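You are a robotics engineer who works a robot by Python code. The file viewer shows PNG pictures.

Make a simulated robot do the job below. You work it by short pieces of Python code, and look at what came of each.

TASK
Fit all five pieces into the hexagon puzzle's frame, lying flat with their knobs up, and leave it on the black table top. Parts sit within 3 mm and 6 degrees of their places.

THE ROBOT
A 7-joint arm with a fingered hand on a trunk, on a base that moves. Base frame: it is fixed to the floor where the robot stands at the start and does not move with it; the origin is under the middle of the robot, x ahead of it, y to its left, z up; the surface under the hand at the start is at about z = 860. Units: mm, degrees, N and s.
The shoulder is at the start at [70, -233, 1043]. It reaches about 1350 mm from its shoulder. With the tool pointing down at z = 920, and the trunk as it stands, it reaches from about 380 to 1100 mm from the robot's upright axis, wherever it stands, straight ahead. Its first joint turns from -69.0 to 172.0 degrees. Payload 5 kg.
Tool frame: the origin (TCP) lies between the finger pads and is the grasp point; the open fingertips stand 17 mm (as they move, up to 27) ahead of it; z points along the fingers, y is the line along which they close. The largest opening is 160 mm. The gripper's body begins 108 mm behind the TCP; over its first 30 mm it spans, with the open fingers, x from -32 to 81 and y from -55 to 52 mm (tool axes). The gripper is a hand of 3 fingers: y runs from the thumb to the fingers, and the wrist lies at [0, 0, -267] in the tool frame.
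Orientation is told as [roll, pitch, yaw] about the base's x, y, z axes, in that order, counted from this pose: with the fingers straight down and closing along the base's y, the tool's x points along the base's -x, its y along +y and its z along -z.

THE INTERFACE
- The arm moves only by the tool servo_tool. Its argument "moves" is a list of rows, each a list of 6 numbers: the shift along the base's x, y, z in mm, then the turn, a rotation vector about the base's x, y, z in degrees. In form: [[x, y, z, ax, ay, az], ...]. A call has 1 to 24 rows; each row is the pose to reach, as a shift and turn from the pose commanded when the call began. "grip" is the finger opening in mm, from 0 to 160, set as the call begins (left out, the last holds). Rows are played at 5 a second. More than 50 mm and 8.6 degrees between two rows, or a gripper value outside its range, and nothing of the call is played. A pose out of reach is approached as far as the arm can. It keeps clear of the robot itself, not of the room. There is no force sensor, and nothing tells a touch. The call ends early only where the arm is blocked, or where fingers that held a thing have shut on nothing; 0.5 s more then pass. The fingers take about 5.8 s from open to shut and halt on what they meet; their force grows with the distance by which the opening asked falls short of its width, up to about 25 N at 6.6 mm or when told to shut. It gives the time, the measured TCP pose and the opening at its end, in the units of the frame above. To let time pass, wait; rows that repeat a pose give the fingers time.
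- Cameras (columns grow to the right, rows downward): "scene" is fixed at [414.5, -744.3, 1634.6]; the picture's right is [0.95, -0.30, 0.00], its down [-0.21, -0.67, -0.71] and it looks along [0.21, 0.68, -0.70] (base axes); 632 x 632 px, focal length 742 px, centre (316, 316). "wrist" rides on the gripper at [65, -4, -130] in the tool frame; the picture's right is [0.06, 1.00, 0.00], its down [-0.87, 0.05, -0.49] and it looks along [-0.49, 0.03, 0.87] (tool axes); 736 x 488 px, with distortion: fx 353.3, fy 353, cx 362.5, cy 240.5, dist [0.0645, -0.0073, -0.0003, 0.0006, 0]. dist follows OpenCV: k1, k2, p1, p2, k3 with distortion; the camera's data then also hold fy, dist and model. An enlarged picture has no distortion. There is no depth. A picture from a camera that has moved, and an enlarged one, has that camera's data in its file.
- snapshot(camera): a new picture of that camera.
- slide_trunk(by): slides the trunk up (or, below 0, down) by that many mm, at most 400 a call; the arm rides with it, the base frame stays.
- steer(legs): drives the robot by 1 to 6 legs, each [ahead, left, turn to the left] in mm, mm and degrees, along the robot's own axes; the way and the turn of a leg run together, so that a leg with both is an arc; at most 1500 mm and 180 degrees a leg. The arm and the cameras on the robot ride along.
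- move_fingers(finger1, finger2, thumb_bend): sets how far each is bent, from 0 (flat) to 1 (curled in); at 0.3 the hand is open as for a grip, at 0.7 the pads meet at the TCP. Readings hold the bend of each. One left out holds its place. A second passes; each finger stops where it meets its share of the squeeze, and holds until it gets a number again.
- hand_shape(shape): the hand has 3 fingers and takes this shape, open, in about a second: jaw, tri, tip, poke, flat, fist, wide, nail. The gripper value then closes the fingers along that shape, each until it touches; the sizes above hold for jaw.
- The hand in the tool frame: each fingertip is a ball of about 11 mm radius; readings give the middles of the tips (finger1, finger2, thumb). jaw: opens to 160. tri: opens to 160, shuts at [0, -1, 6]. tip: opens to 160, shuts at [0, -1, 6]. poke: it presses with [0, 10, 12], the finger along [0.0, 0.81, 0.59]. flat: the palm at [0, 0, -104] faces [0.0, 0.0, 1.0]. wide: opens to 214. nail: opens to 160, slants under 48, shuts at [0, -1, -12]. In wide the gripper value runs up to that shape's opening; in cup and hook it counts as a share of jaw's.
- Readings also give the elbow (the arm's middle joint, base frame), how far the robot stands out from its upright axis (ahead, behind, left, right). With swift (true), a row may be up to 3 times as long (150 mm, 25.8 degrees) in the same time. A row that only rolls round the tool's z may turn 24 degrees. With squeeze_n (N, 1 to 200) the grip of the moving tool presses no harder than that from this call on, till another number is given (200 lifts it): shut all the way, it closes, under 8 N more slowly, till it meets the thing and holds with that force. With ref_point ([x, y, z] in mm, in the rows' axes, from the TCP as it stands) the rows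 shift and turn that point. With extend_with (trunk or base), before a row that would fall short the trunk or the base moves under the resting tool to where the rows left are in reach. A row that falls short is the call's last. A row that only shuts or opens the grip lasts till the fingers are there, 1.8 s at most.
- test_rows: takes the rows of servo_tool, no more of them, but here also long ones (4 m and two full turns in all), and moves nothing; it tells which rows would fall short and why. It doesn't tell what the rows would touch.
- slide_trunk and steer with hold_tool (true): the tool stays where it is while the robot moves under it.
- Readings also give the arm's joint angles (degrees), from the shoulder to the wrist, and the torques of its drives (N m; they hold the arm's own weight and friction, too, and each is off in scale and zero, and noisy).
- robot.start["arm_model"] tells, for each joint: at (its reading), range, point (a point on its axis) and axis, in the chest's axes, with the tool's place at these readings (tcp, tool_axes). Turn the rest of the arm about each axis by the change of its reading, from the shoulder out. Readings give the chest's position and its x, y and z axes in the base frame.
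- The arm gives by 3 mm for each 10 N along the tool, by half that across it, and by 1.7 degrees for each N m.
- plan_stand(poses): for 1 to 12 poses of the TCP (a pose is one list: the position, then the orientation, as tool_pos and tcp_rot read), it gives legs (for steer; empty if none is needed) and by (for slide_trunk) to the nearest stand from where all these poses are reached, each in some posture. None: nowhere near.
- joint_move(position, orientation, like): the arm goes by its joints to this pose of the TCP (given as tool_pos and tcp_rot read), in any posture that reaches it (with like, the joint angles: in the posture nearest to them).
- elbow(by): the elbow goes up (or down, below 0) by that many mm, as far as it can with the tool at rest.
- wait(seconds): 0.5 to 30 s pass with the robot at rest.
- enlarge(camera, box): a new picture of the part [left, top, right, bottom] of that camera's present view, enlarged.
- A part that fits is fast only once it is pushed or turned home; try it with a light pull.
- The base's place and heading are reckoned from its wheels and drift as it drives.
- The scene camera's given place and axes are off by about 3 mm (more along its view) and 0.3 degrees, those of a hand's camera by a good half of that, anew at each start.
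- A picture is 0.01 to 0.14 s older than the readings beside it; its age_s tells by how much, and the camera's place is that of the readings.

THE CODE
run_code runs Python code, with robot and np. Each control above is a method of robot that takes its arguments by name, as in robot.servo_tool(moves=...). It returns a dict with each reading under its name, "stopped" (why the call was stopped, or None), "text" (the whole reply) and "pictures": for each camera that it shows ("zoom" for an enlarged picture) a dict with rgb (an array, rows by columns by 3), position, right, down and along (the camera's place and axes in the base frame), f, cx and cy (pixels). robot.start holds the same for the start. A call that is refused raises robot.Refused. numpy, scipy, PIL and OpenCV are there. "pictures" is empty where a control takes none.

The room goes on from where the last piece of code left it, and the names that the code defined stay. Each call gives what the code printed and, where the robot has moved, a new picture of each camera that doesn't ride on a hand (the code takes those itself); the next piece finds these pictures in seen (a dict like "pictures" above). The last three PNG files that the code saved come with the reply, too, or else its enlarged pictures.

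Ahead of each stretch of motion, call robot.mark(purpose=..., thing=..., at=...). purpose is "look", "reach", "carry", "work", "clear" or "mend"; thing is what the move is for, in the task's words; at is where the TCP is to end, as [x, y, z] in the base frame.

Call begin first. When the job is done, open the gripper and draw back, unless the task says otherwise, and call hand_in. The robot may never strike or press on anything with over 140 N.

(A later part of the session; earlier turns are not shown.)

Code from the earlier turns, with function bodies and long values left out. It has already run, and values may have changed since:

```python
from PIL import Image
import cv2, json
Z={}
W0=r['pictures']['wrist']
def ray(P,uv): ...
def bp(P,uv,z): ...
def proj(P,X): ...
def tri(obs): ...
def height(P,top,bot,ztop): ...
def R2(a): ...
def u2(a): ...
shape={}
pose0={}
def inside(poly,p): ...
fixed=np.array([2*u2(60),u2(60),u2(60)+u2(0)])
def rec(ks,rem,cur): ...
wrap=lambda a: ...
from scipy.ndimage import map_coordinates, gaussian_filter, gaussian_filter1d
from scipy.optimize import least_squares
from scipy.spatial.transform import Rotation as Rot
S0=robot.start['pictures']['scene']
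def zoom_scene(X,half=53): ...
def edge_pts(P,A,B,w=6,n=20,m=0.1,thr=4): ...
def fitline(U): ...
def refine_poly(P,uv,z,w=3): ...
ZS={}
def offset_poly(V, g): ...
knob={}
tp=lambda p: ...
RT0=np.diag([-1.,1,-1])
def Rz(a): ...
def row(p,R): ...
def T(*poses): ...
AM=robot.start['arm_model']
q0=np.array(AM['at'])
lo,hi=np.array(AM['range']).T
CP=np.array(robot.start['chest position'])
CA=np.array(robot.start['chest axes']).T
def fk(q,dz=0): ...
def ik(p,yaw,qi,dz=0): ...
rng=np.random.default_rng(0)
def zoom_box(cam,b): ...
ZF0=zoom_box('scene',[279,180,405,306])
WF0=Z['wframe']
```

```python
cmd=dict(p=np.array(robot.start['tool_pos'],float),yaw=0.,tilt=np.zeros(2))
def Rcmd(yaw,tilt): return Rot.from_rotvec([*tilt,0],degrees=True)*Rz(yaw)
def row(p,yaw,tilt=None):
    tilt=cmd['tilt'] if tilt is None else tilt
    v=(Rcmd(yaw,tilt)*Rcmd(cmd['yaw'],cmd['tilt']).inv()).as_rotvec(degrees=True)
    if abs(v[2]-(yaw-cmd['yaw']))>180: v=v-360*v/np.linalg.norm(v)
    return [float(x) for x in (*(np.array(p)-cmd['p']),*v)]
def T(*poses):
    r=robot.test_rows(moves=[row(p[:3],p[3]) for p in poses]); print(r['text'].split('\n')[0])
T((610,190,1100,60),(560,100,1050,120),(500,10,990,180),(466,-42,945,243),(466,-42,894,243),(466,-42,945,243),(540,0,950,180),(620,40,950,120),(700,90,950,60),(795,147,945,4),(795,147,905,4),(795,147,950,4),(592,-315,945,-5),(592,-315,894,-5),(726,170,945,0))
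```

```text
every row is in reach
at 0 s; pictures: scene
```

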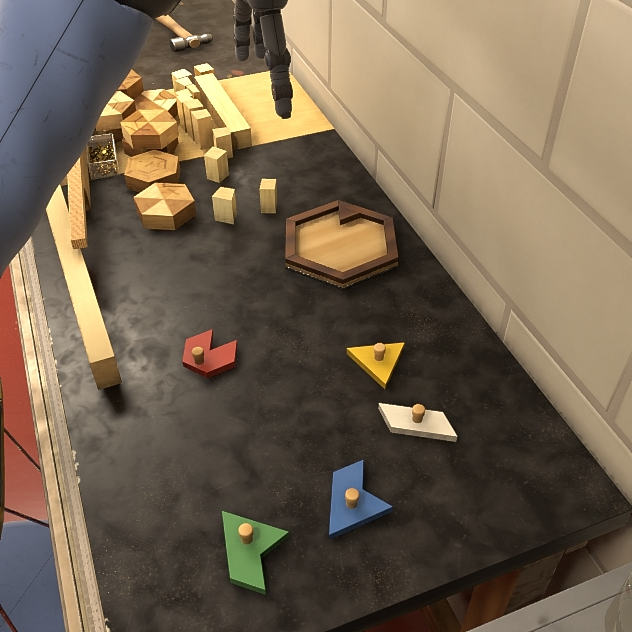

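```python
LOG=[]
def play(poses,tilts=None,**kw):
    rows=[row(p[:3],p[3],None if tilts is None else tilts[i]) for i,p in enumerate(poses)]
    r=robot.servo_tool(moves=rows,**kw)
    cmd['p']=np.array(poses[-1][:3],float);cmd['yaw']=float(poses[-1][3])
    if tilts is not None: cmd['tilt']=np.array(tilts[-1],float)
    global last; last=r
    LOG.append((cmd['p'].copy(),cmd['yaw'],{k:v for k,v in r.items() if k not in('pictures','text')}))
    print('cmd',cmd['p'],round(cmd['yaw'],2),'|',{k:r[k] for k in('stopped','time','tool_pos','tcp_rot','finger_gap','fingertips','joint angles','joint torques')})
    return r
def ease(n,ramp=3):
    v=np.minimum(1,np.minimum(np.arange(1,n+1),np.arange(n,0,-1))/ramp); return np.cumsum(v)/v.sum()
def cur(): return np.r_[cmd['p'],cmd['yaw']]
def wsnap():
    P=robot.snapshot(camera='wrist')['pictures']['wrist']; P['tool']=(np.array(last['tool_pos']),np.array(last['tcp_rot'])); return P
W0['tool']=(np.array(robot.start['tool_pos']),np.zeros(3)); WF0['tool']=W0['tool']
a=cur(); b=np.array([464,-42,935,243.])
s=ease(31,2); path=a+(b-a)*s[:,None]; path[:,:2]=a[:2]+(b-a)[:2]*(1-(1-s)**1.5)[:,None]
robot.mark(purpose='reach',thing='red piece',at=[464,-42,894])
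play(path[:23],grip=32)
W1=wsnap()
if last['stopped'] is None:
    play(path[23:]); W2=wsnap()
    Image.fromarray(np.vstack([W1['rgb'],W2['rgb']])).save('a.png')
```

```text
cmd [487.07  -6.21 982.02] 182.25 | {'stopped': None, 'time': 5.7, 'tool_pos': [488.5, -3.5, 983.5], 'tcp_rot': [-0.1, -0.2, -177.7], 'finger_gap': 33.5, 'fingertips': [[14.7, 26.9, 6.4], [-15.1, 26.4, 6.3], [0.3, -28.3, 5.7]], 'joint angles': [150.4, 21.0, -116.5, 130.2, -50.4, 41.1, -71.5], 'joint torques': [29.82, 3.21, 6.6, -17.2, 0.27, 0.63, -0.42]}
cmd [464. -42. 935.] 243.0 | {'stopped': None, 'time': 7.7, 'tool_pos': [463.3, -42.3, 935.8], 'tcp_rot': [0.1, 0.1, -116.8], 'finger_gap': 33.5, 'fingertips': [[14.7, 26.9, 6.4], [-15.1, 26.4, 6.3], [0.3, -28.3, 5.7]], 'joint angles': [148.1, 24.3, -117.2, 137.1, -50.6, 34.9, -130.6], 'joint torques': [29.5, 1.44, 6.76, -15.17, 0.36, 0.45, -0.47]}
at 8 s; pictures: scene, a.png
```

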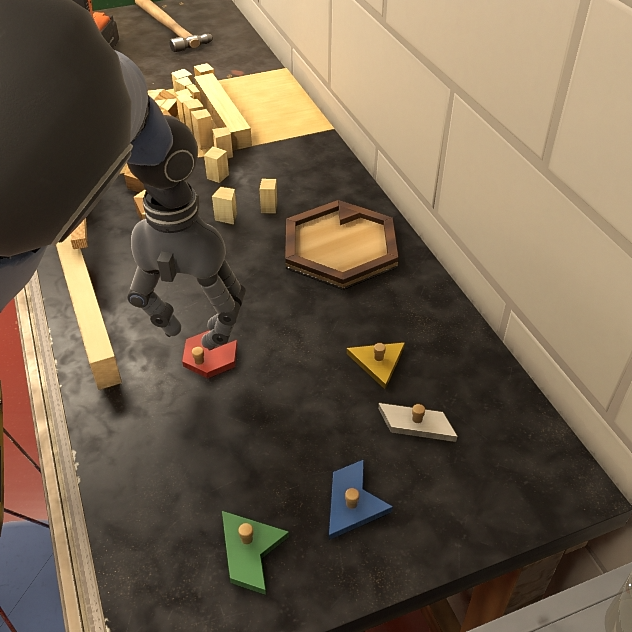

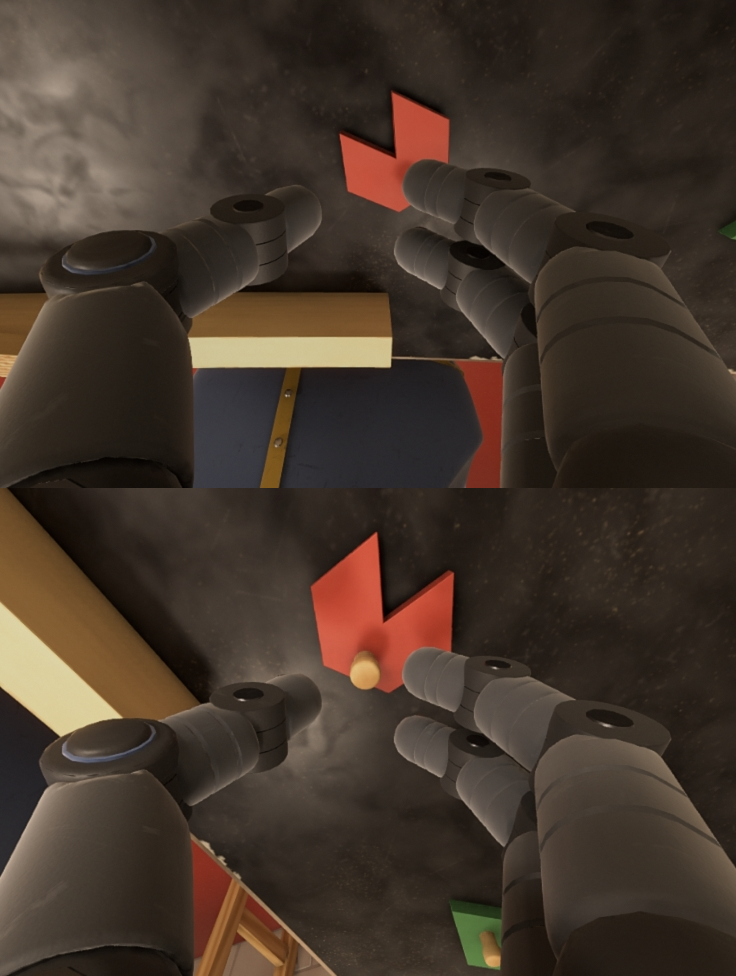

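```python
def wzoom(b):
    P=zoom_box('wrist',b); P['tool']=(np.array(last['tool_pos']),np.array(last['tcp_rot'])); return P
WR=wzoom([220,30,560,290])
SH=zoom_box('scene',[110,230,270,390])
def body(V,pose):  # pose: x,y,z,yaw[,tx,ty]
    R=Rz(pose[3]) if len(pose)==4 else Rcmd(pose[3],pose[4:6])
    return R.apply(V)+pose[:3]
U=42.;GP=.4
def top3(k,u=None,g=None):
    V=offset_poly(shape[k]*(u or U),GP if g is None else g); return np.c_[V,np.zeros(len(V))]
def draw(P,polys,dots=()):
    im=P['rgb'].copy()
    for X in polys:
        cv2.polylines(im,[np.round((proj(P,X)-.5)*16).astype(np.int32)],True,(0,255,255),1,cv2.LINE_AA,4)
    for X in dots:
        for u in proj(P,X): cv2.circle(im,tuple(int(x) for x in np.round((u-.5)*16)),32,(0,255,0),-1,cv2.LINE_AA,4)
    return im
def toolR(rot): return Rot.from_euler('xyz',rot,degrees=True).as_matrix()@RT0
def tips(r=None):
    r=r or last; return np.array(r['fingertips'])@toolR(r['tcp_rot']).T+r['tool_pos']
pr=np.r_[pose0['red'][0],873,pose0['red'][1]]
Image.fromarray(draw(WR,[body(top3('red'),pr)],[tips(),body([[*knob['red'],22]],pr)])).save('a.png')
Image.fromarray(draw(SH,[body(top3('red'),pr)],[tips()])).save('b.png')
print({k:v for k,v in WR.items() if k!='rgb'})
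```

```text
{'position': array([ 488. ,   18.6, 1066.8]), 'right': array([ 0.92, -0.4 ,  0.  ]), 'down': array([-0.35, -0.8 ,  0.49]), 'along': array([-0.19, -0.45, -0.87]), 'f': 672.4, 'cx': 318.0, 'cy': 392.2, 'age_s': 0.05, 'tool': (array([463.3, -42.3, 935.8]), array([   0.1,    0.1, -116.8]))}
at 8 s; pictures: a.png, b.png
```

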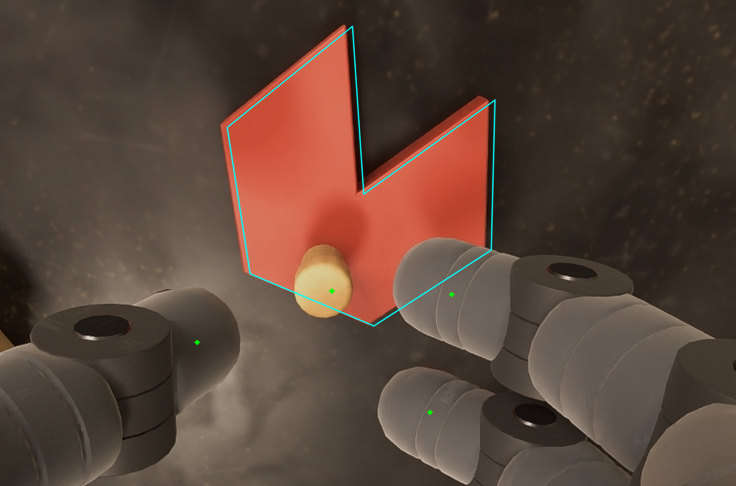

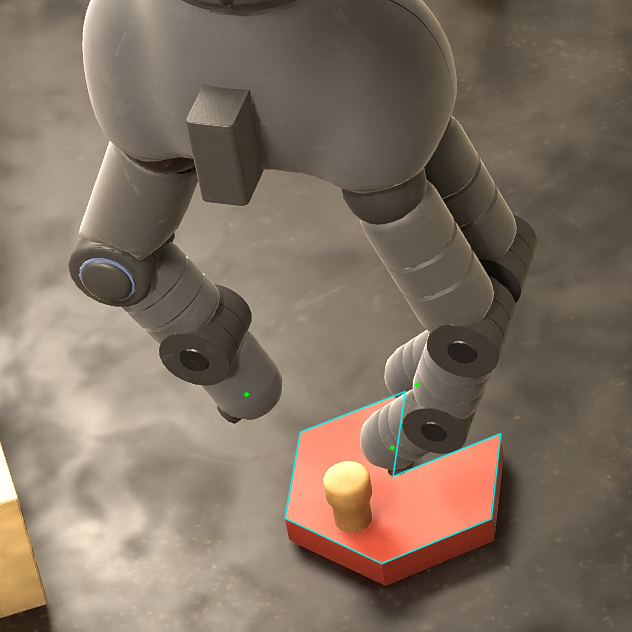

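```python
np.set_printoptions(precision=4,suppress=True,linewidth=150)
for P in (W0,W1,W2,WR):
    R=toolR(P['tool'][1]); print((P['position']-P['tool'][0])@R,P['right']@R,P['down']@R,P['along']@R)
for i in range(3):
    r=robot.snapshot(camera='wrist'); P=r['pictures']['wrist']; print(P['position'],P['right'],P['along'],list(r))
print(last['text'])
for q,tp_ in [(l[2]['joint angles'],l[2]) for l in LOG]:
    P,R=fk(np.array(q)); c=(P[-1]-CP)@CA; print(c@np.array(tp_['chest axes'])+tp_['chest position'],tp_['tool_pos'])
np.set_printoptions(precision=2,suppress=True,linewidth=150)
```

```text
[  65.4   -2.4 -130.3] [ 0.0633  0.998  -0.0007] [-0.869   0.0548 -0.4919] [-0.4909  0.0317  0.8706]
[  63.727    -3.4542 -130.2174] [0.0616 0.9981 0.0027] [-0.8692  0.0549 -0.4915] [-0.4907  0.0279  0.8709]
[  65.7237   -5.1831 -130.8947] [ 0.0598  0.9982 -0.0002] [-0.8703  0.0521 -0.4896] [-0.4888  0.0294  0.8719]
[  65.7237   -5.1831 -130.8947] [ 0.0598  0.9982 -0.0002] [-0.8703  0.0521 -0.4896] [-0.4888  0.0294  0.8719]
[ 488.    18.6 1066.8] [ 0.9179 -0.3967  0.002 ] [-0.1921 -0.4489 -0.8727] ['stopped', 'text', 'taken', 'pictures']
[ 488.    18.6 1066.8] [ 0.9179 -0.3967  0.002 ] [-0.1921 -0.4489 -0.8727] ['stopped', 'text', 'taken', 'pictures']
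[ 488.    18.6 1066.8] [ 0.9179 -0.3967  0.002 ] [-0.1921 -0.4489 -0.8727] ['stopped', 'text', 'taken', 'pictures']
time: 7.7
tool_pos: [463.3, -42.3, 935.8]
tcp_rot: [0.1, 0.1, -116.8]
finger_gap: 33.5
shape: jaw
bend: [0.62, 0.62, 0.62]
fingertips: [[14.7, 26.9, 6.4], [-15.1, 26.4, 6.3], [0.3, -28.3, 5.7]]
joint angles: [148.1, 24.3, -117.2, 137.1, -50.6, 34.9, -130.6]
joint torques: [29.5, 1.44, 6.76, -15.17, 0.36, 0.45, -0.47]
elbow: [360.1, -434.2, 1480.9]
joints allow a turn about the tool's z of: [300.0, -40.0]
trunk travel left (down, up): [-433.0, 507.0]
robot x, y, heading: [-1.6, -0.2, 0.3]
stands out: [543.0, 280.0, 280.0, 531.0]
chest position: [3.2, -3.0, 1043.5]
chest axes: [[1.0, 0.0, -0.0029], [0.0, 1.0, 0.0027], [0.0029, -0.0027, 1.0]]
[484.0674  -4.014  985.9738] [488.5, -3.5, 983.5]
[460.3261 -41.252  939.3092] [463.3, -42.3, 935.8]
at 8 s; pictures: none, as the robot has not moved
```

```python
MP=np.array([65.,-3.9,-130.3]); 
MR=np.mean([np.c_[P['right']@toolR(P['tool'][1]),P['down']@toolR(P['tool'][1]),P['along']@toolR(P['tool'][1])] for P in (W0,W1,W2)],0); MR=Rot.from_matrix(MR).as_matrix()
def setcam(P,pos,R):
    Q=dict(P); Q['position']=np.array(pos,float); Q['right'],Q['down'],Q['along']=R.T; return Q
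def camR(P): return np.c_[P['right'],P['down'],P['along']]
def at_tool(P,p,yaw,tilt=(0,0)):
    R=Rcmd(yaw,tilt).as_matrix()@RT0; return setcam(P,np.array(p)+R@MP,R@MR)
WRc=at_tool(WR,cmd['p'],cmd['yaw'])
WR2=wzoom([290,30,470,215]); WR2c=at_tool(WR2,cmd['p'],cmd['yaw'])
im=draw(WRc,[body(top3('red'),pr)],[np.array(last['fingertips'])@(Rz(cmd['yaw']).as_matrix()@RT0).T+cmd['p'],body([[*knob['red'],22]],pr)])
Image.fromarray(im).save('a.png')
Image.fromarray(cv2.resize(WR2['rgb'],None,fx=2,fy=2,interpolation=cv2.INTER_CUBIC)).save('b.png')
print({k:v for k,v in WR2.items() if k!='rgb'})
```

```text
{'position': array([ 488. ,   18.6, 1066.8]), 'right': array([ 0.92, -0.4 ,  0.  ]), 'down': array([-0.35, -0.8 ,  0.49]), 'along': array([-0.19, -0.45, -0.87]), 'f': 950.1, 'cx': 321.4, 'cy': 554.4, 'age_s': 0.05, 'tool': (array([463.3, -42.3, 935.8]), array([   0.1,    0.1, -116.8]))}
at 8 s; pictures: a.png, b.png
```

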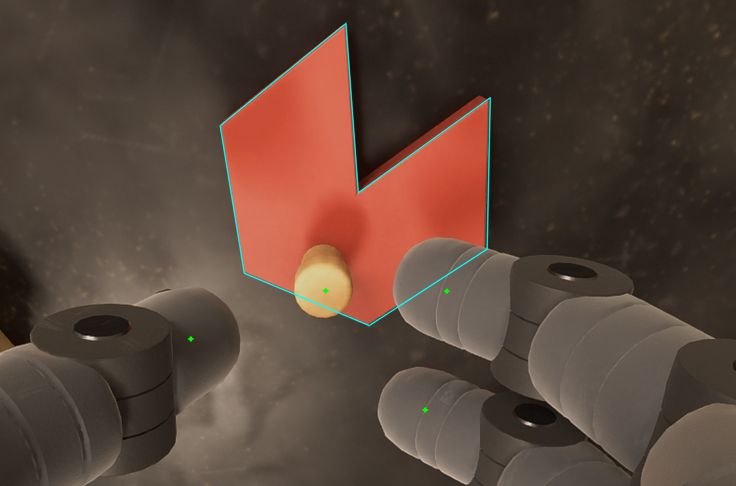

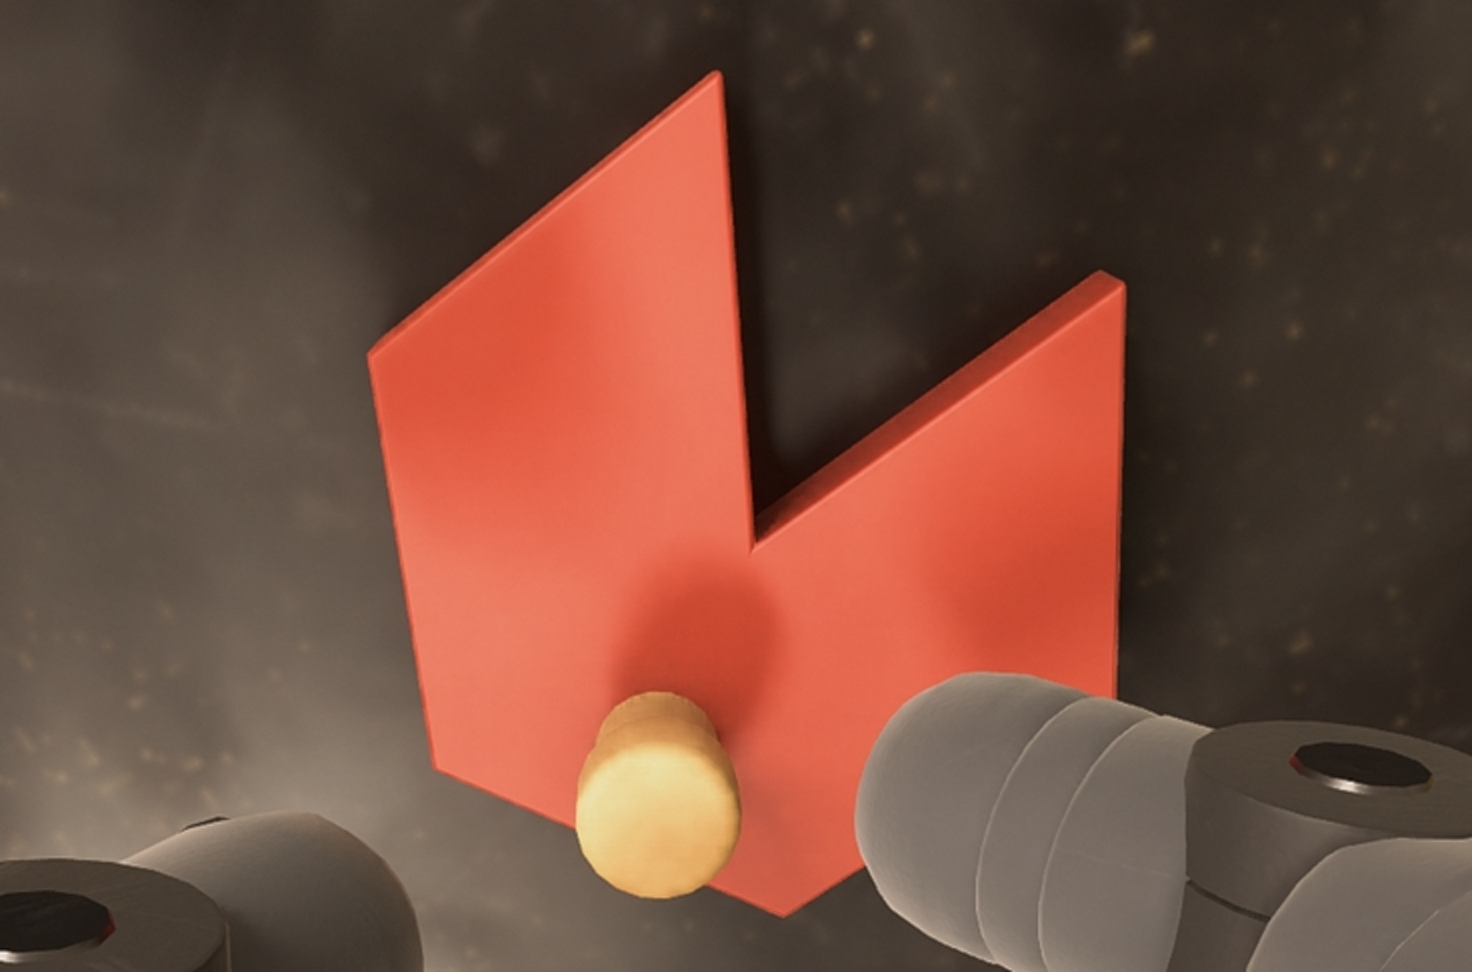

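```python
kr=bp(WR2c,(329.3,408),893)[0]; print(kr)
def grasp_xy(k,yaw): return np.array(k[:2])-2.6*u2(yaw+90)
def line(b,n,ramp=2): a=cur(); return a+(np.array(b,float)-a)*ease(n,ramp)[:,None]
g=np.r_[grasp_xy(kr,243),895,243]
robot.mark(purpose='reach',thing='red piece',at=[float(x) for x in g[:3]])
play(line(g,5))
P=at_tool(wzoom([220,30,560,290]),cmd['p'],cmd['yaw'])
Image.fromarray(draw(P,[body(top3('red'),pr)],[[kr]])).save('a.png')
Image.fromarray(zoom_scene(kr)['rgb']).save('b.png')
```

```text
[465.46 -42.43 893.  ]
cmd [463.15 -41.25 895.  ] 243.0 | {'stopped': None, 'time': 8.9, 'tool_pos': [463.2, -39.6, 894.9], 'tcp_rot': [0.0, 0.1, -116.9], 'finger_gap': 33.5, 'fingertips': [[14.7, 26.9, 6.4], [-15.1, 26.4, 6.3], [0.3, -28.3, 5.7]], 'joint angles': [144.7, 22.8, -118.5, 138.6, -49.6, 29.6, -129.1], 'joint torques': [31.08, 2.1, 7.52, -13.13, 0.27, 0.52, -0.55]}
at 9 s; pictures: scene, a.png, b.png
```

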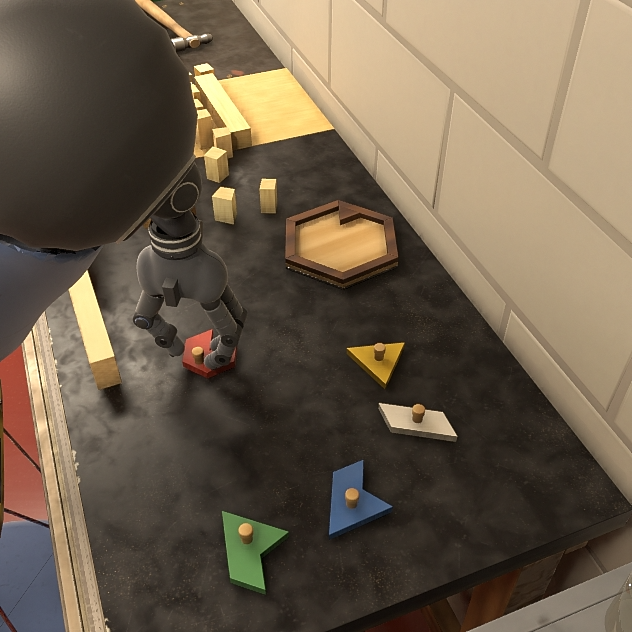

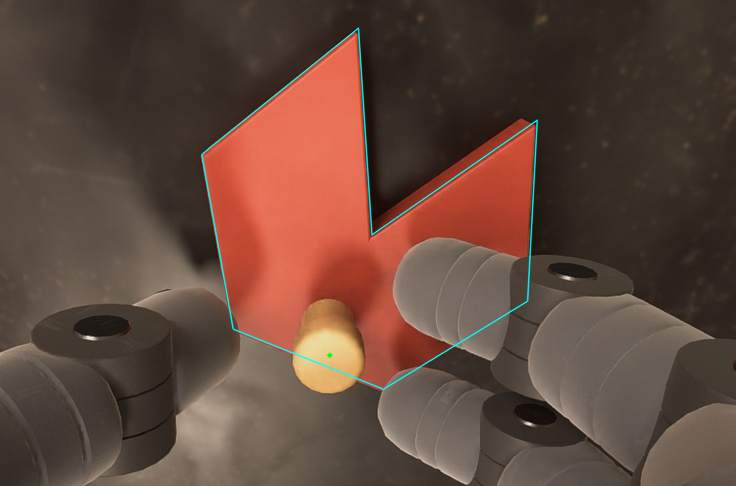

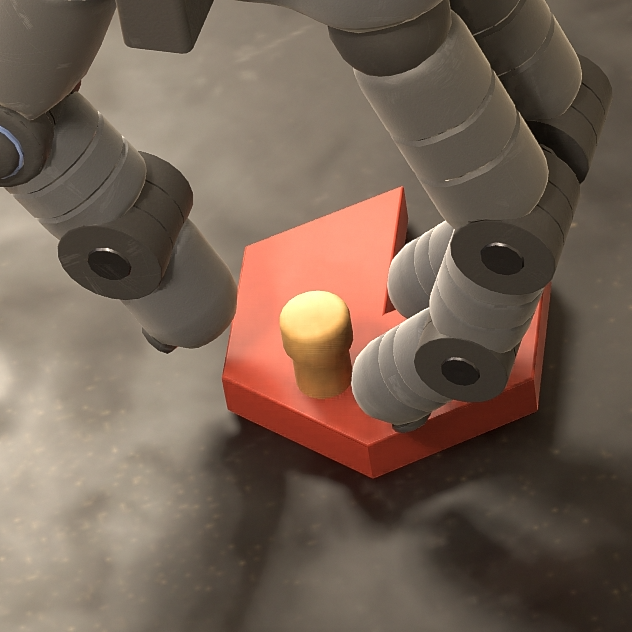

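```python
play([cur()],grip=0,squeeze_n=12)
P=at_tool(wzoom([220,30,560,290]),cmd['p'],cmd['yaw'])
Image.fromarray(draw(P,[body(top3('red'),pr)],[[kr]])).save('a.png')
Image.fromarray(draw(zoom_scene(kr),[body(top3('red'),pr)])).save('b.png')
```

```text
cmd [463.15 -41.25 895.  ] 243.0 | {'stopped': None, 'time': 11.2, 'tool_pos': [463.3, -39.9, 895.2], 'tcp_rot': [0.1, 0.1, -116.9], 'finger_gap': 4.6, 'fingertips': [[14.6, 7.6, 5.7], [-15.5, 13.6, 6.7], [0.3, -12.3, 3.9]], 'joint angles': [144.7, 22.9, -118.5, 138.7, -49.6, 29.6, -129.1], 'joint torques': [31.58, 2.58, 6.79, -13.45, 0.31, 0.51, -0.6]}
at 11 s; pictures: scene, a.png, b.png
```

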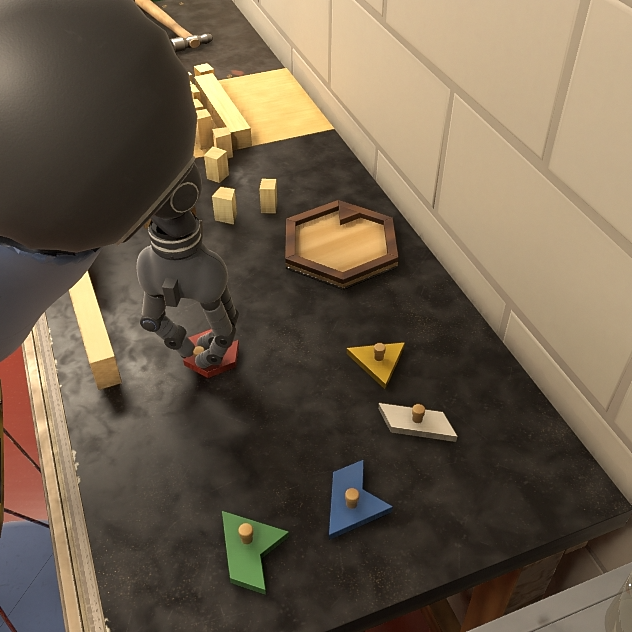

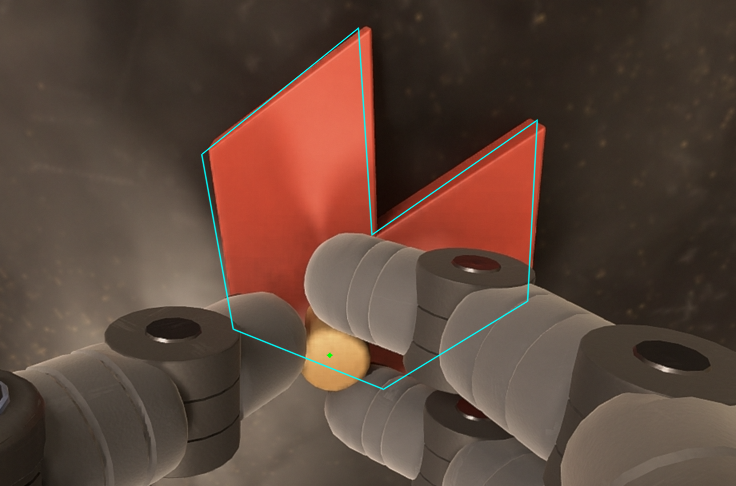

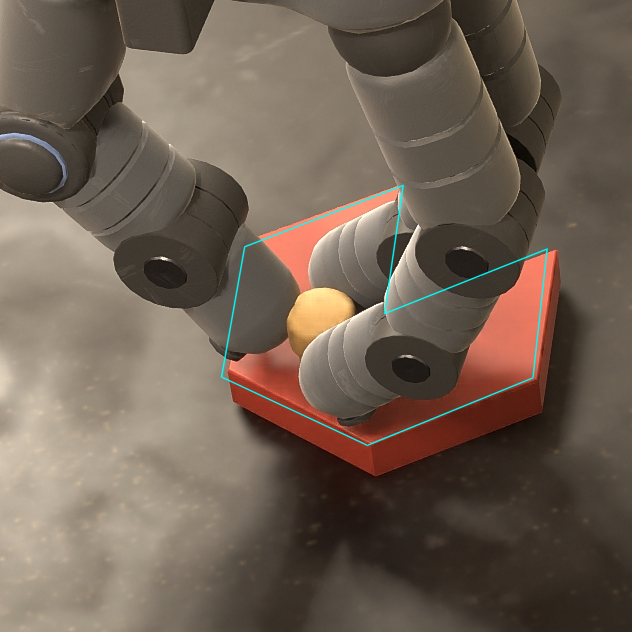

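```python
Pg=P
robot.mark(purpose='carry',thing='red piece',at=[793,144,906])
play(line(cur()+[0,0,35,0],5))
P=at_tool(wzoom([220,30,560,290]),cmd['p'],cmd['yaw'])
pr1=pr+[0,0,35,0]
Image.fromarray(draw(P,[body(top3('red'),pr1)],[[kr+[0,0,35]]])).save('a.png')
PS=zoom_scene(pr1[:3])
Image.fromarray(draw(PS,[body(top3('red'),pr1)])).save('b.png')
```

```text
cmd [463.15 -41.25 930.  ] 243.0 | {'stopped': None, 'time': 12.5, 'tool_pos': [462.9, -39.4, 930.7], 'tcp_rot': [0.1, 0.2, -116.9], 'finger_gap': 2.5, 'fingertips': [[14.4, 6.2, 4.7], [-15.5, 13.6, 6.7], [0.5, -12.4, 4.5]], 'joint angles': [147.2, 24.2, -116.8, 137.3, -50.9, 34.0, -130.1], 'joint torques': [29.53, 0.92, 6.57, -15.72, 0.27, 0.66, -0.51]}
at 13 s; pictures: scene, a.png, b.png
```

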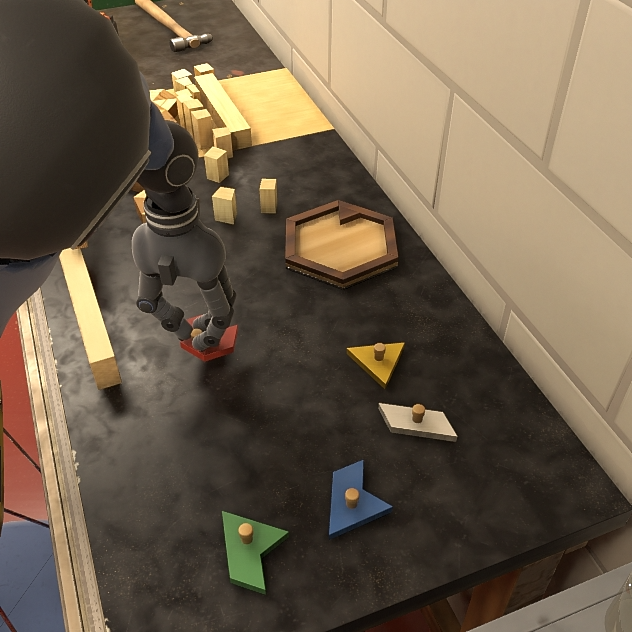

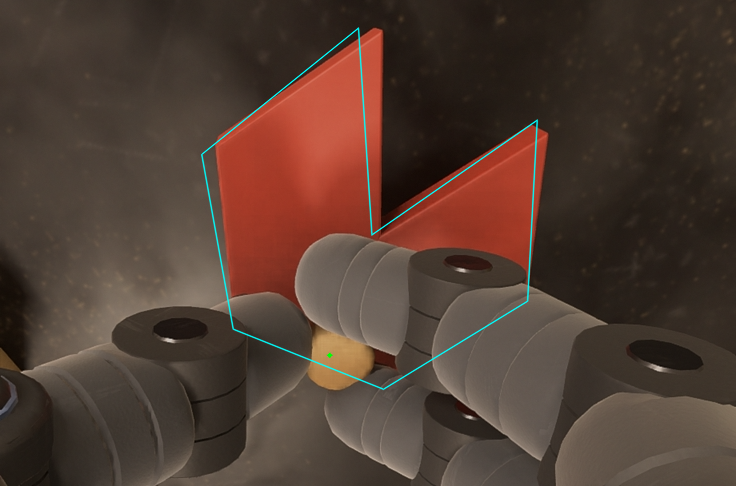

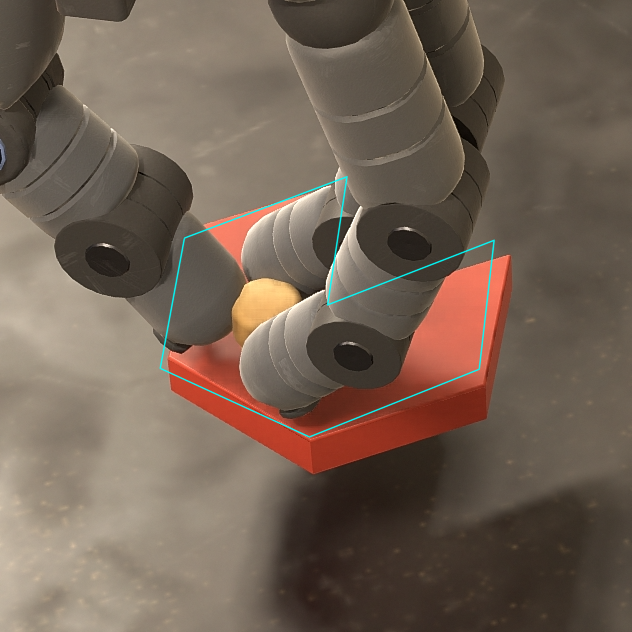

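```python
TH=11.
def vert(k,i,b=0): return top3(k)[i]-[0,0,TH*b]
def fit_clicks(k,obs,p0):
    def f(p): return np.concatenate([(proj(P,body([vert(k,i,b)],p))[0]-uv) for P,L in obs for i,b,uv in L])
    s=least_squares(f,np.r_[p0,0,0][:6]); return s.x,s.fun
ow=[(0,0,(382,35)),(1,0,(380,240)),(2,0,(547,134)),(6,0,(216,148)),(0,1,(376,29)),(2,1,(531,124)),(6,1,(218,137))]
os_=[(2,0,(511,255)),(3,0,(485,384)),(4,0,(311,439)),(5,0,(169,355)),(3,1,(486,417)),(4,1,(314,474)),(5,1,(171,389))]
print(pr1)
print(fit_clicks('red',[(P,ow),(PS,os_)],pr1));print(fit_clicks('red',[(P,ow)],pr1));print(fit_clicks('red',[(PS,os_)],pr1))
```

```text
[ 479.8   -29.89  908.   -107.57]
(array([ 481.76,  -31.28,  908.42, -110.73,    1.6 ,    3.46]), array([ 1.07, -4.42,  3.04, -2.15,  3.25, -2.65,  0.5 ,  1.69, -0.66,  0.33,  1.78, -0.02,  1.68,  4.03, -2.1 ,  0.29, -0.56,  1.11, -1.01,  0.39,
       -2.91,  1.94, -0.94,  0.86, -2.01, -1.79, -1.83,  0.92]))
(array([ 480.94,  -31.41,  906.23, -111.41,    4.43,    1.8 ]), array([ 0.68, -1.43, -0.57, -2.66,  0.38,  1.22, -0.64,  1.4 , -0.55, -0.22, -0.06,  0.78,  0.71,  0.94]))
(array([ 482.37,  -29.72,  906.9 , -111.05,    1.96,    3.16]), array([-0.16, -0.41,  0.54,  1.  ,  0.18,  0.24, -0.75,  1.21,  0.33,  0.42, -0.64, -2.3 ,  0.5 , -0.16]))
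at 13 s; pictures: none, as the robot has not moved
```

```python
a=cur(); b=np.array([793,141,933,7.5])
s=ease(30,2); path=a+(b-a)*s[:,None]; path[:,2]+=22*np.sin(np.pi*s)**.7
robot.mark(purpose='carry',thing='red piece',at=[795,143,906])
play(path[:20])
Pm=wzoom([220,30,560,290])
if last['stopped'] is None:
    play(path[20:],tilts=[np.array([3.7,.25])*x for x in ease(10,2)])
    W3=wsnap(); P=wzoom([220,30,560,290])
    Image.fromarray(np.vstack([Pm['rgb'],P['rgb']])).save('a.png'); Image.fromarray(W3['rgb']).save('b.png')
    PS=zoom_box('scene',[279,170,415,306]); Image.fromarray(PS['rgb']).save('c.png')
```

```text
cmd [684.94  81.3  951.76] 84.65 | {'stopped': None, 'time': 17.1, 'tool_pos': [684.3, 82.2, 953.7], 'tcp_rot': [-0.1, 0.1, 84.4], 'finger_gap': 0.0, 'fingertips': [[14.3, 7.0, 6.4], [-14.8, 6.0, 3.0], [0.6, -8.6, 3.1]], 'joint angles': [132.2, 11.0, -113.3, 102.3, -67.1, 37.1, 5.8], 'joint torques': [43.94, 10.48, 10.83, -14.39, 0.52, 0.57, -0.49]}
cmd [793. 141. 933.] 7.5 | {'stopped': None, 'time': 19.6, 'tool_pos': [793.2, 142.4, 935.0], 'tcp_rot': [3.8, -0.1, 7.3], 'finger_gap': 0.0, 'fingertips': [[15.0, 5.0, 6.5], [-15.3, 7.2, 4.1], [-0.3, -8.1, 3.2]], 'joint angles': [125.0, 4.3, -114.1, 83.2, -69.0, 37.8, 72.3], 'joint torques': [49.84, 12.01, 11.7, -15.18, 0.49, 0.58, -0.44]}
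at 20 s; pictures: scene, a.png, b.png, c.png
```

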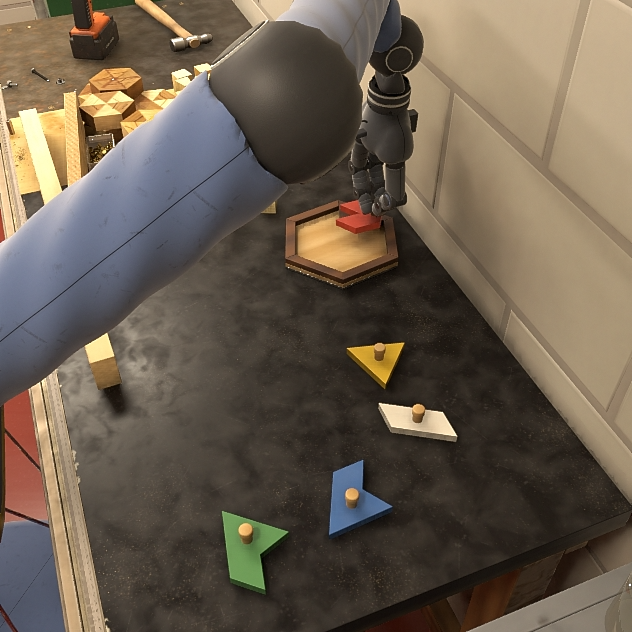

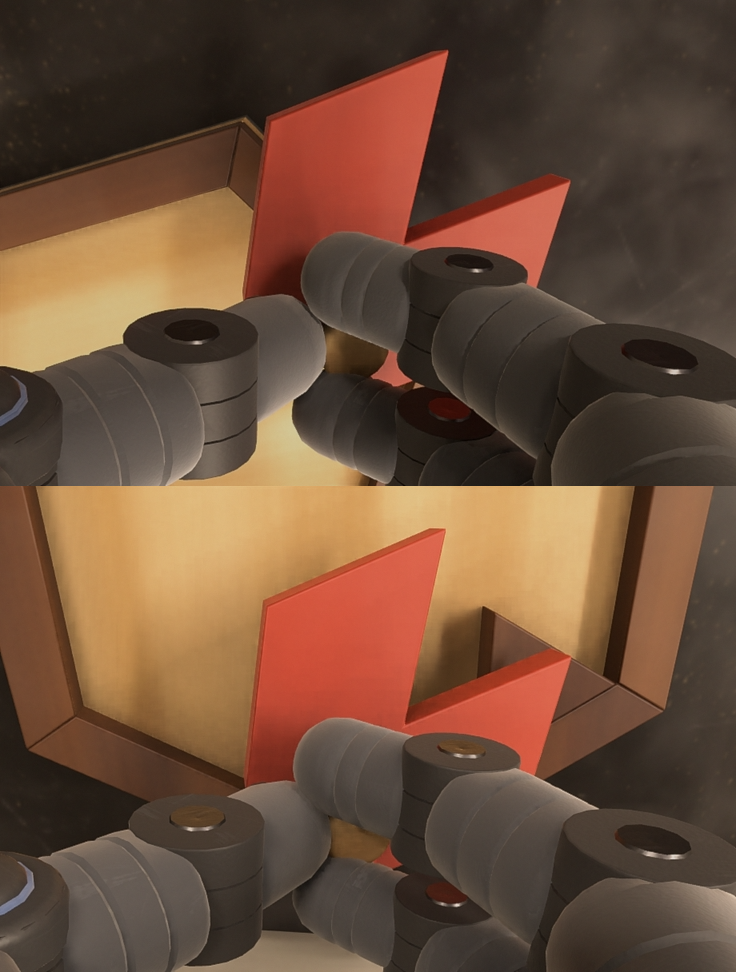

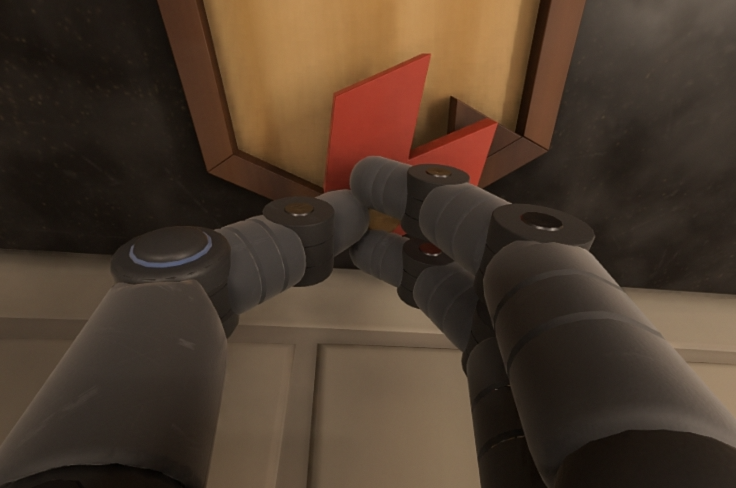

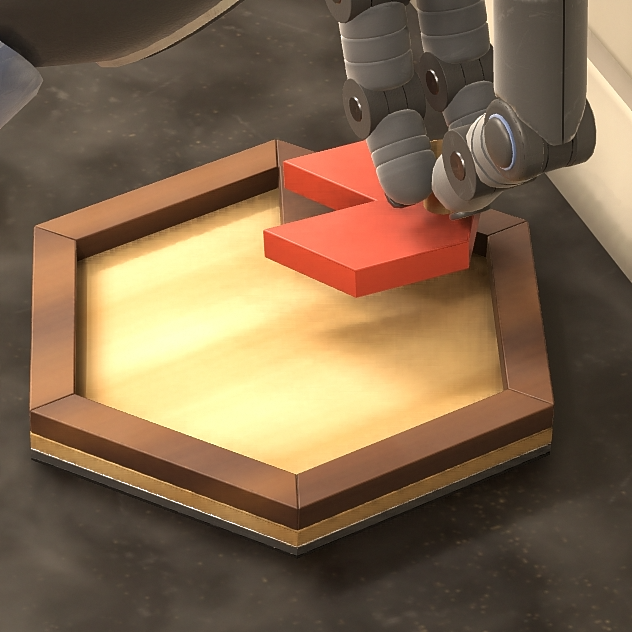

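```python
P=at_tool(wzoom([220,30,560,290]),cmd['p'],cmd['yaw'],cmd['tilt'])
PS=zoom_scene([775,145,905])
Image.fromarray(P['rgb']).save('a.png');Image.fromarray(PS['rgb']).save('b.png')
Image.fromarray(wzoom([320,170,440,260])['rgb']).save('c.png')
```

```text
at 20 s; pictures: a.png, b.png, c.png
```

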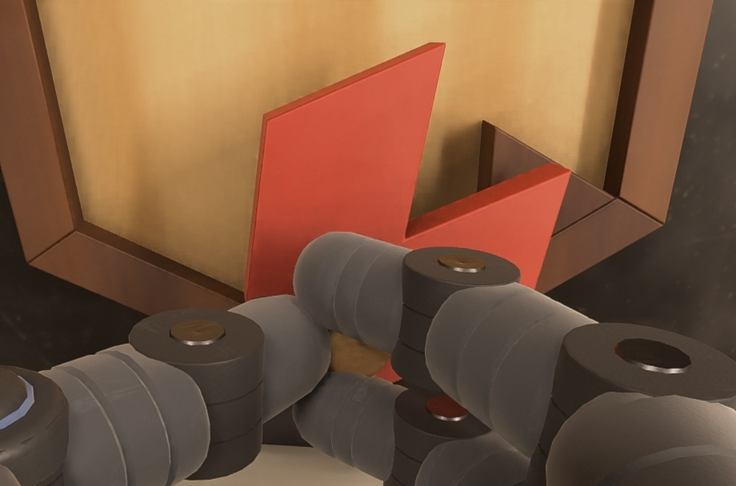

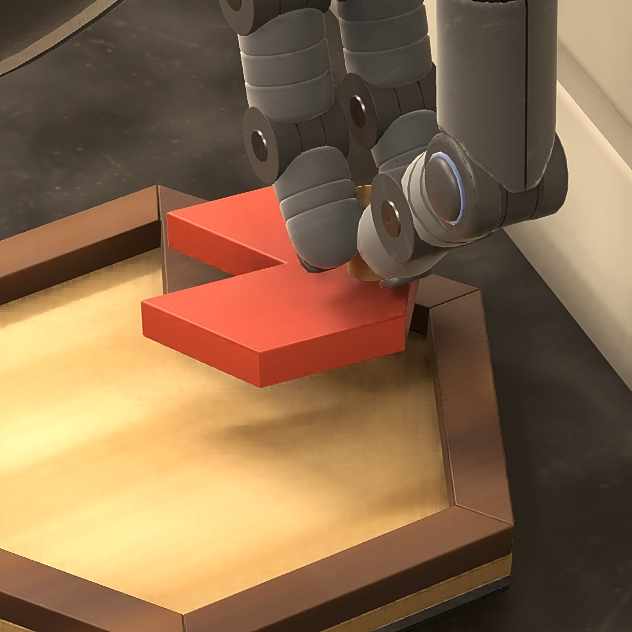

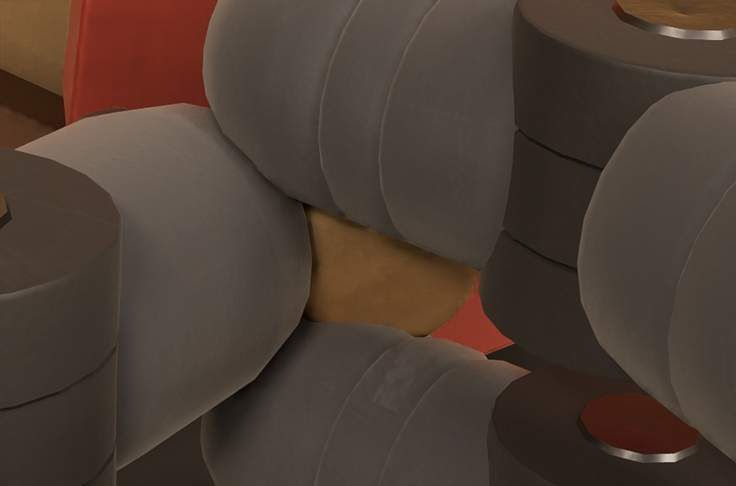

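```python
ZF=883.
# frame model from the first sharp scene view
o=refine_poly(ZF0,[(299,100),(570,189),(598,386),(323,498),(33,393),(37,193)],ZF,w=3)
i_=refine_poly(ZF0,[(299,129),(527,205),(549,369),(320,461),(80,374),(82,209)],ZF,w=3)
def hexa(R,z=0): return np.array([[*(R*u2(60*j)),z] for j in range(6)])
for c in (o,i_):
    X=bp(ZF0,c,ZF)[[1,0,5,4,3,2]]
    s=least_squares(lambda p:(body(hexa(p[3]),np.r_[p[:2],ZF,p[2]])-X).ravel(),[734,145,13.5,90]); print(s.x,abs(s.fun).max())
    if c is o: FP=np.r_[s.x[:2],ZF,s.x[2]]; RO=s.x[3]
    else: RI=s.x[3]
X=bp(ZF0,[(300,127),(305,200),(407,163)],ZF+2); print(Rz(-FP[3]).apply(X-FP[:3]))
ow=[(0,0,(445.5,43)),(1,0,(405,238)),(2,0,(571,170)),(6,0,(267,121)),(0,1,(430,42)),(2,1,(551,163)),(6,1,(263,115))]
os_=[(0,0,(141.5,301)),(6,0,(259,352)),(5,0,(405,317)),(2,0,(167,212)),(1,0,(285,262)),(0,1,(143,336)),(6,1,(260,387)),(5,1,(405,350)),(2,1,(168,247))]
p0=np.array([780,150,908,10])
print(fit_clicks('red',[(P,ow),(PS,os_)],p0));pw=fit_clicks('red',[(P,ow)],p0);print(pw);print(fit_clicks('red',[(PS,os_)],p0))
print('knob top in tool',(body([[*knob['red'],22]],pw[0])-cmd['p'])@(Rcmd(cmd['yaw'],cmd['tilt']).as_matrix()@RT0))
Image.fromarray(draw(P,[body(hexa(RO),FP),body(hexa(RI),FP)])).save('a.png')
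Image.fromarray(draw(PS,[body(hexa(RO),FP),body(hexa(RI),FP)])).save('b.png')
```

```text
[734.29 145.81  13.54 102.41] 0.36421218829252666
[734.5  145.92  13.33  85.39] 1.1161348488110434
[[42.26 72.83  2.  ]
 [22.11 37.65  2.  ]
 [62.2  37.33  2.  ]]
(array([774.09, 156.21, 914.1 ,   1.58,  -4.46,  -2.91]), array([ 3.97, -2.58, -0.45,  6.78,  6.16,  2.83, -5.33,  0.05,  3.15, -1.81,  3.94,  1.75, -5.15,  0.54, -1.78,  1.38,  0.02,  0.93,  0.32, -1.65,
       -0.64,  4.65,  0.76,  3.43, -1.06,  0.47,  0.55,  0.35,  0.94, -0.24,  0.36,  3.4 ]))
(array([774.59, 157.46, 907.41,   1.91,  -3.33,  -3.27]), array([ 0.2 , -0.35, -0.87,  1.01, -0.03, -0.63, -0.5 , -0.66,  1.14,  0.83, -0.46, -0.8 ,  0.44,  0.62]))
(array([776.13, 161.44, 910.4 ,   1.66,  -3.2 ,  -2.92]), array([-0.98, -0.21,  0.34,  1.35, -0.29, -1.17, -0.26,  1.07,  0.71,  1.9 , -0.55, -1.77,  0.55,  0.06,  0.01, -0.46,  0.46, -0.78]))
knob top in tool [[2.01 9.21 2.81]]
at 20 s; pictures: a.png, b.png
```

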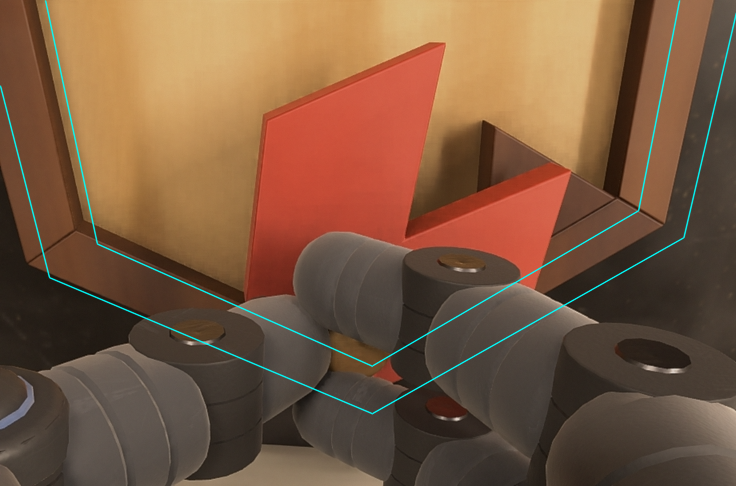

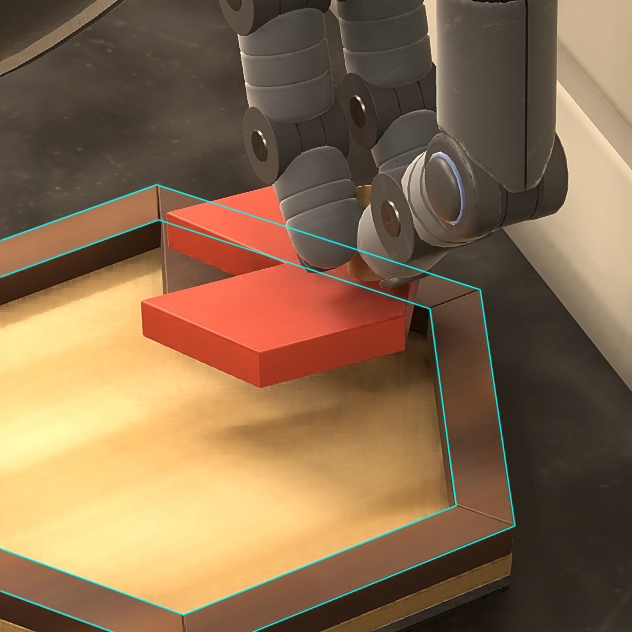

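```python
def ring(V): return [(V[i],V[(i+1)%len(V)]) for i in range(len(V))]
def efit(model,p0,ws=(6,3,2),prior=None,n=24,masks=None,show=False):
    """model(p)-> list of (P,[(A,B),...]) in world; fits p to picture edges"""
    p=np.array(p0,float)
    for w in ws:
        obs=[]
        for vi,(P,E) in enumerate(model(p)):
            L=[]
            for ei,(A,B) in enumerate(E):
                e=edge_pts(P,A,B,w=w,n=n,m=.06,thr=2.5)
                if len(e) and masks and masks[vi] is not None: e=e[masks[vi](e[:,1:3],A+(B-A)*e[:,:1])]
                L.append(np.c_[np.full(len(e),ei),e])
            obs.append(np.vstack(L))
        def f(p):
            out=[]
            for (P,E),o in zip(model(p),obs):
                E=np.array(E); ei=o[:,0].astype(int); A=E[ei,0];B=E[ei,1]; X=A+(B-A)*o[:,1:2]
                u=proj(P,X); t=proj(P,X+(B-A)*1e-3)-u; t/=np.linalg.norm(t,axis=1)[:,None]
                d=o[:,2:4]-u; out.append(d[:,0]*t[:,1]-d[:,1]*t[:,0])
            if prior: out.append(np.tile(prior(p)/4,16))
            return np.concatenate(out)
        s=least_squares(f,p,loss='cauchy',f_scale=max(.5,w/5)); p=s.x
    m=sum(len(o) for o in obs); r=s.fun[:m]
    print('  pts',[len(o) for o in obs],'inl',int((abs(r)<.8).sum()),'med',round(float(np.median(abs(r))),2))
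    return p
def smooth(P):
    if 'sm' not in P: P['sm']=gaussian_filter(P['rgb'].astype(np.float32),(0.7,0.7,0))
    return P
def tri3(g,z): V=offset_poly(fixed*U,g); return np.c_[V,np.full(3,z)]
smooth(ZF0)
def m0(p):
    fp=np.r_[p[:2],ZF,p[2]]; t=body(tri3(p[5],p[6]),fp); ib=body(hexa(p[4],p[7]),fp); tb=body(tri3(p[5],p[7]),fp)
    return [(ZF0,ring(body(hexa(p[3]),fp))+ring(body(hexa(p[4]),fp))[1:]+ring(t)[:2]+[(ib[1],ib[2]),(tb[1],tb[2])])]
pf=efit(m0,[*FP[:2],FP[3],RO,85,.5,2.5,-9],ws=(3,2)); print(pf)
Image.fromarray(cv2.resize(draw(ZF0,[np.array(e) for e in m0(pf)[0][1]]),None,fx=2,fy=2)).save('a.png')
# piece thickness and inset from the first scene views
def piece_edges(k,pose,P,g=None,th=None):
    th=th or TH; V=top3(k,g=g); Tp=body(V,pose); Bt=body(V-[0,0,th],pose); n=len(V)
    sg=np.sign(np.sum(V[:,0]*np.roll(V[:,1],-1)-V[:,1]*np.roll(V[:,0],-1))); up=(Tp[0]-Bt[0])/th
    vis=[]
    for i in range(n):
        N=sg*np.cross(Tp[(i+1)%n]-Tp[i],up); N/=np.linalg.norm(N); c=P['position']-Tp[i]; vis.append(N@c/np.linalg.norm(c))
    return Tp,Bt,np.array(vis)
def pe_sel(k,pose,P):
    Tp,Bt,v=piece_edges(k,pose,P); n=len(v); L=[]
    for i in range(n):
        if v[i]<0 or v[i]>.12: L.append((0,i,0,(i+1)%n))
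        if v[i]>0: L.append((1,i,1,(i+1)%n))
    return L
def pe(k,pose,P,sel,**kw):
    TB=piece_edges(k,pose,P,**kw); return [(TB[a][i],TB[b][j]) for a,i,b,j in sel]
for k in shape:
    p0=np.r_[pose0[k][0],873,pose0[k][1]]; sel=pe_sel(k,p0,ZS[k])
    p=efit(lambda p:[(ZS[k],pe(k,np.r_[p[:2],873,p[2]],ZS[k],sel,g=p[3],th=p[4]))],[*p0[:2],p0[3],.4,11],ws=(4,2)); print(k,p)
```

```text
pts [351] inl 339 med 0.15
[734.24 145.86  13.61 102.35  85.24   0.81   2.04  -9.77]
  pts [117] inl 116 med 0.2
yellow [ 703.76 -110.46   -9.95    0.34   11.27]
  pts [139] inl 139 med 0.1
white [ 712.82 -224.93  -27.74    0.31   11.14]
  pts [168] inl 159 med 0.15
green [ 464.22 -331.34  -36.19    0.46   11.58]
  pts [144] inl 142 med 0.13
blue [ 595.01 -307.9  -111.56    0.39   11.36]
  pts [234] inl 219 med 0.25
red [ 479.92  -29.81 -107.59    0.53   11.9 ]
at 20 s; pictures: a.png
```

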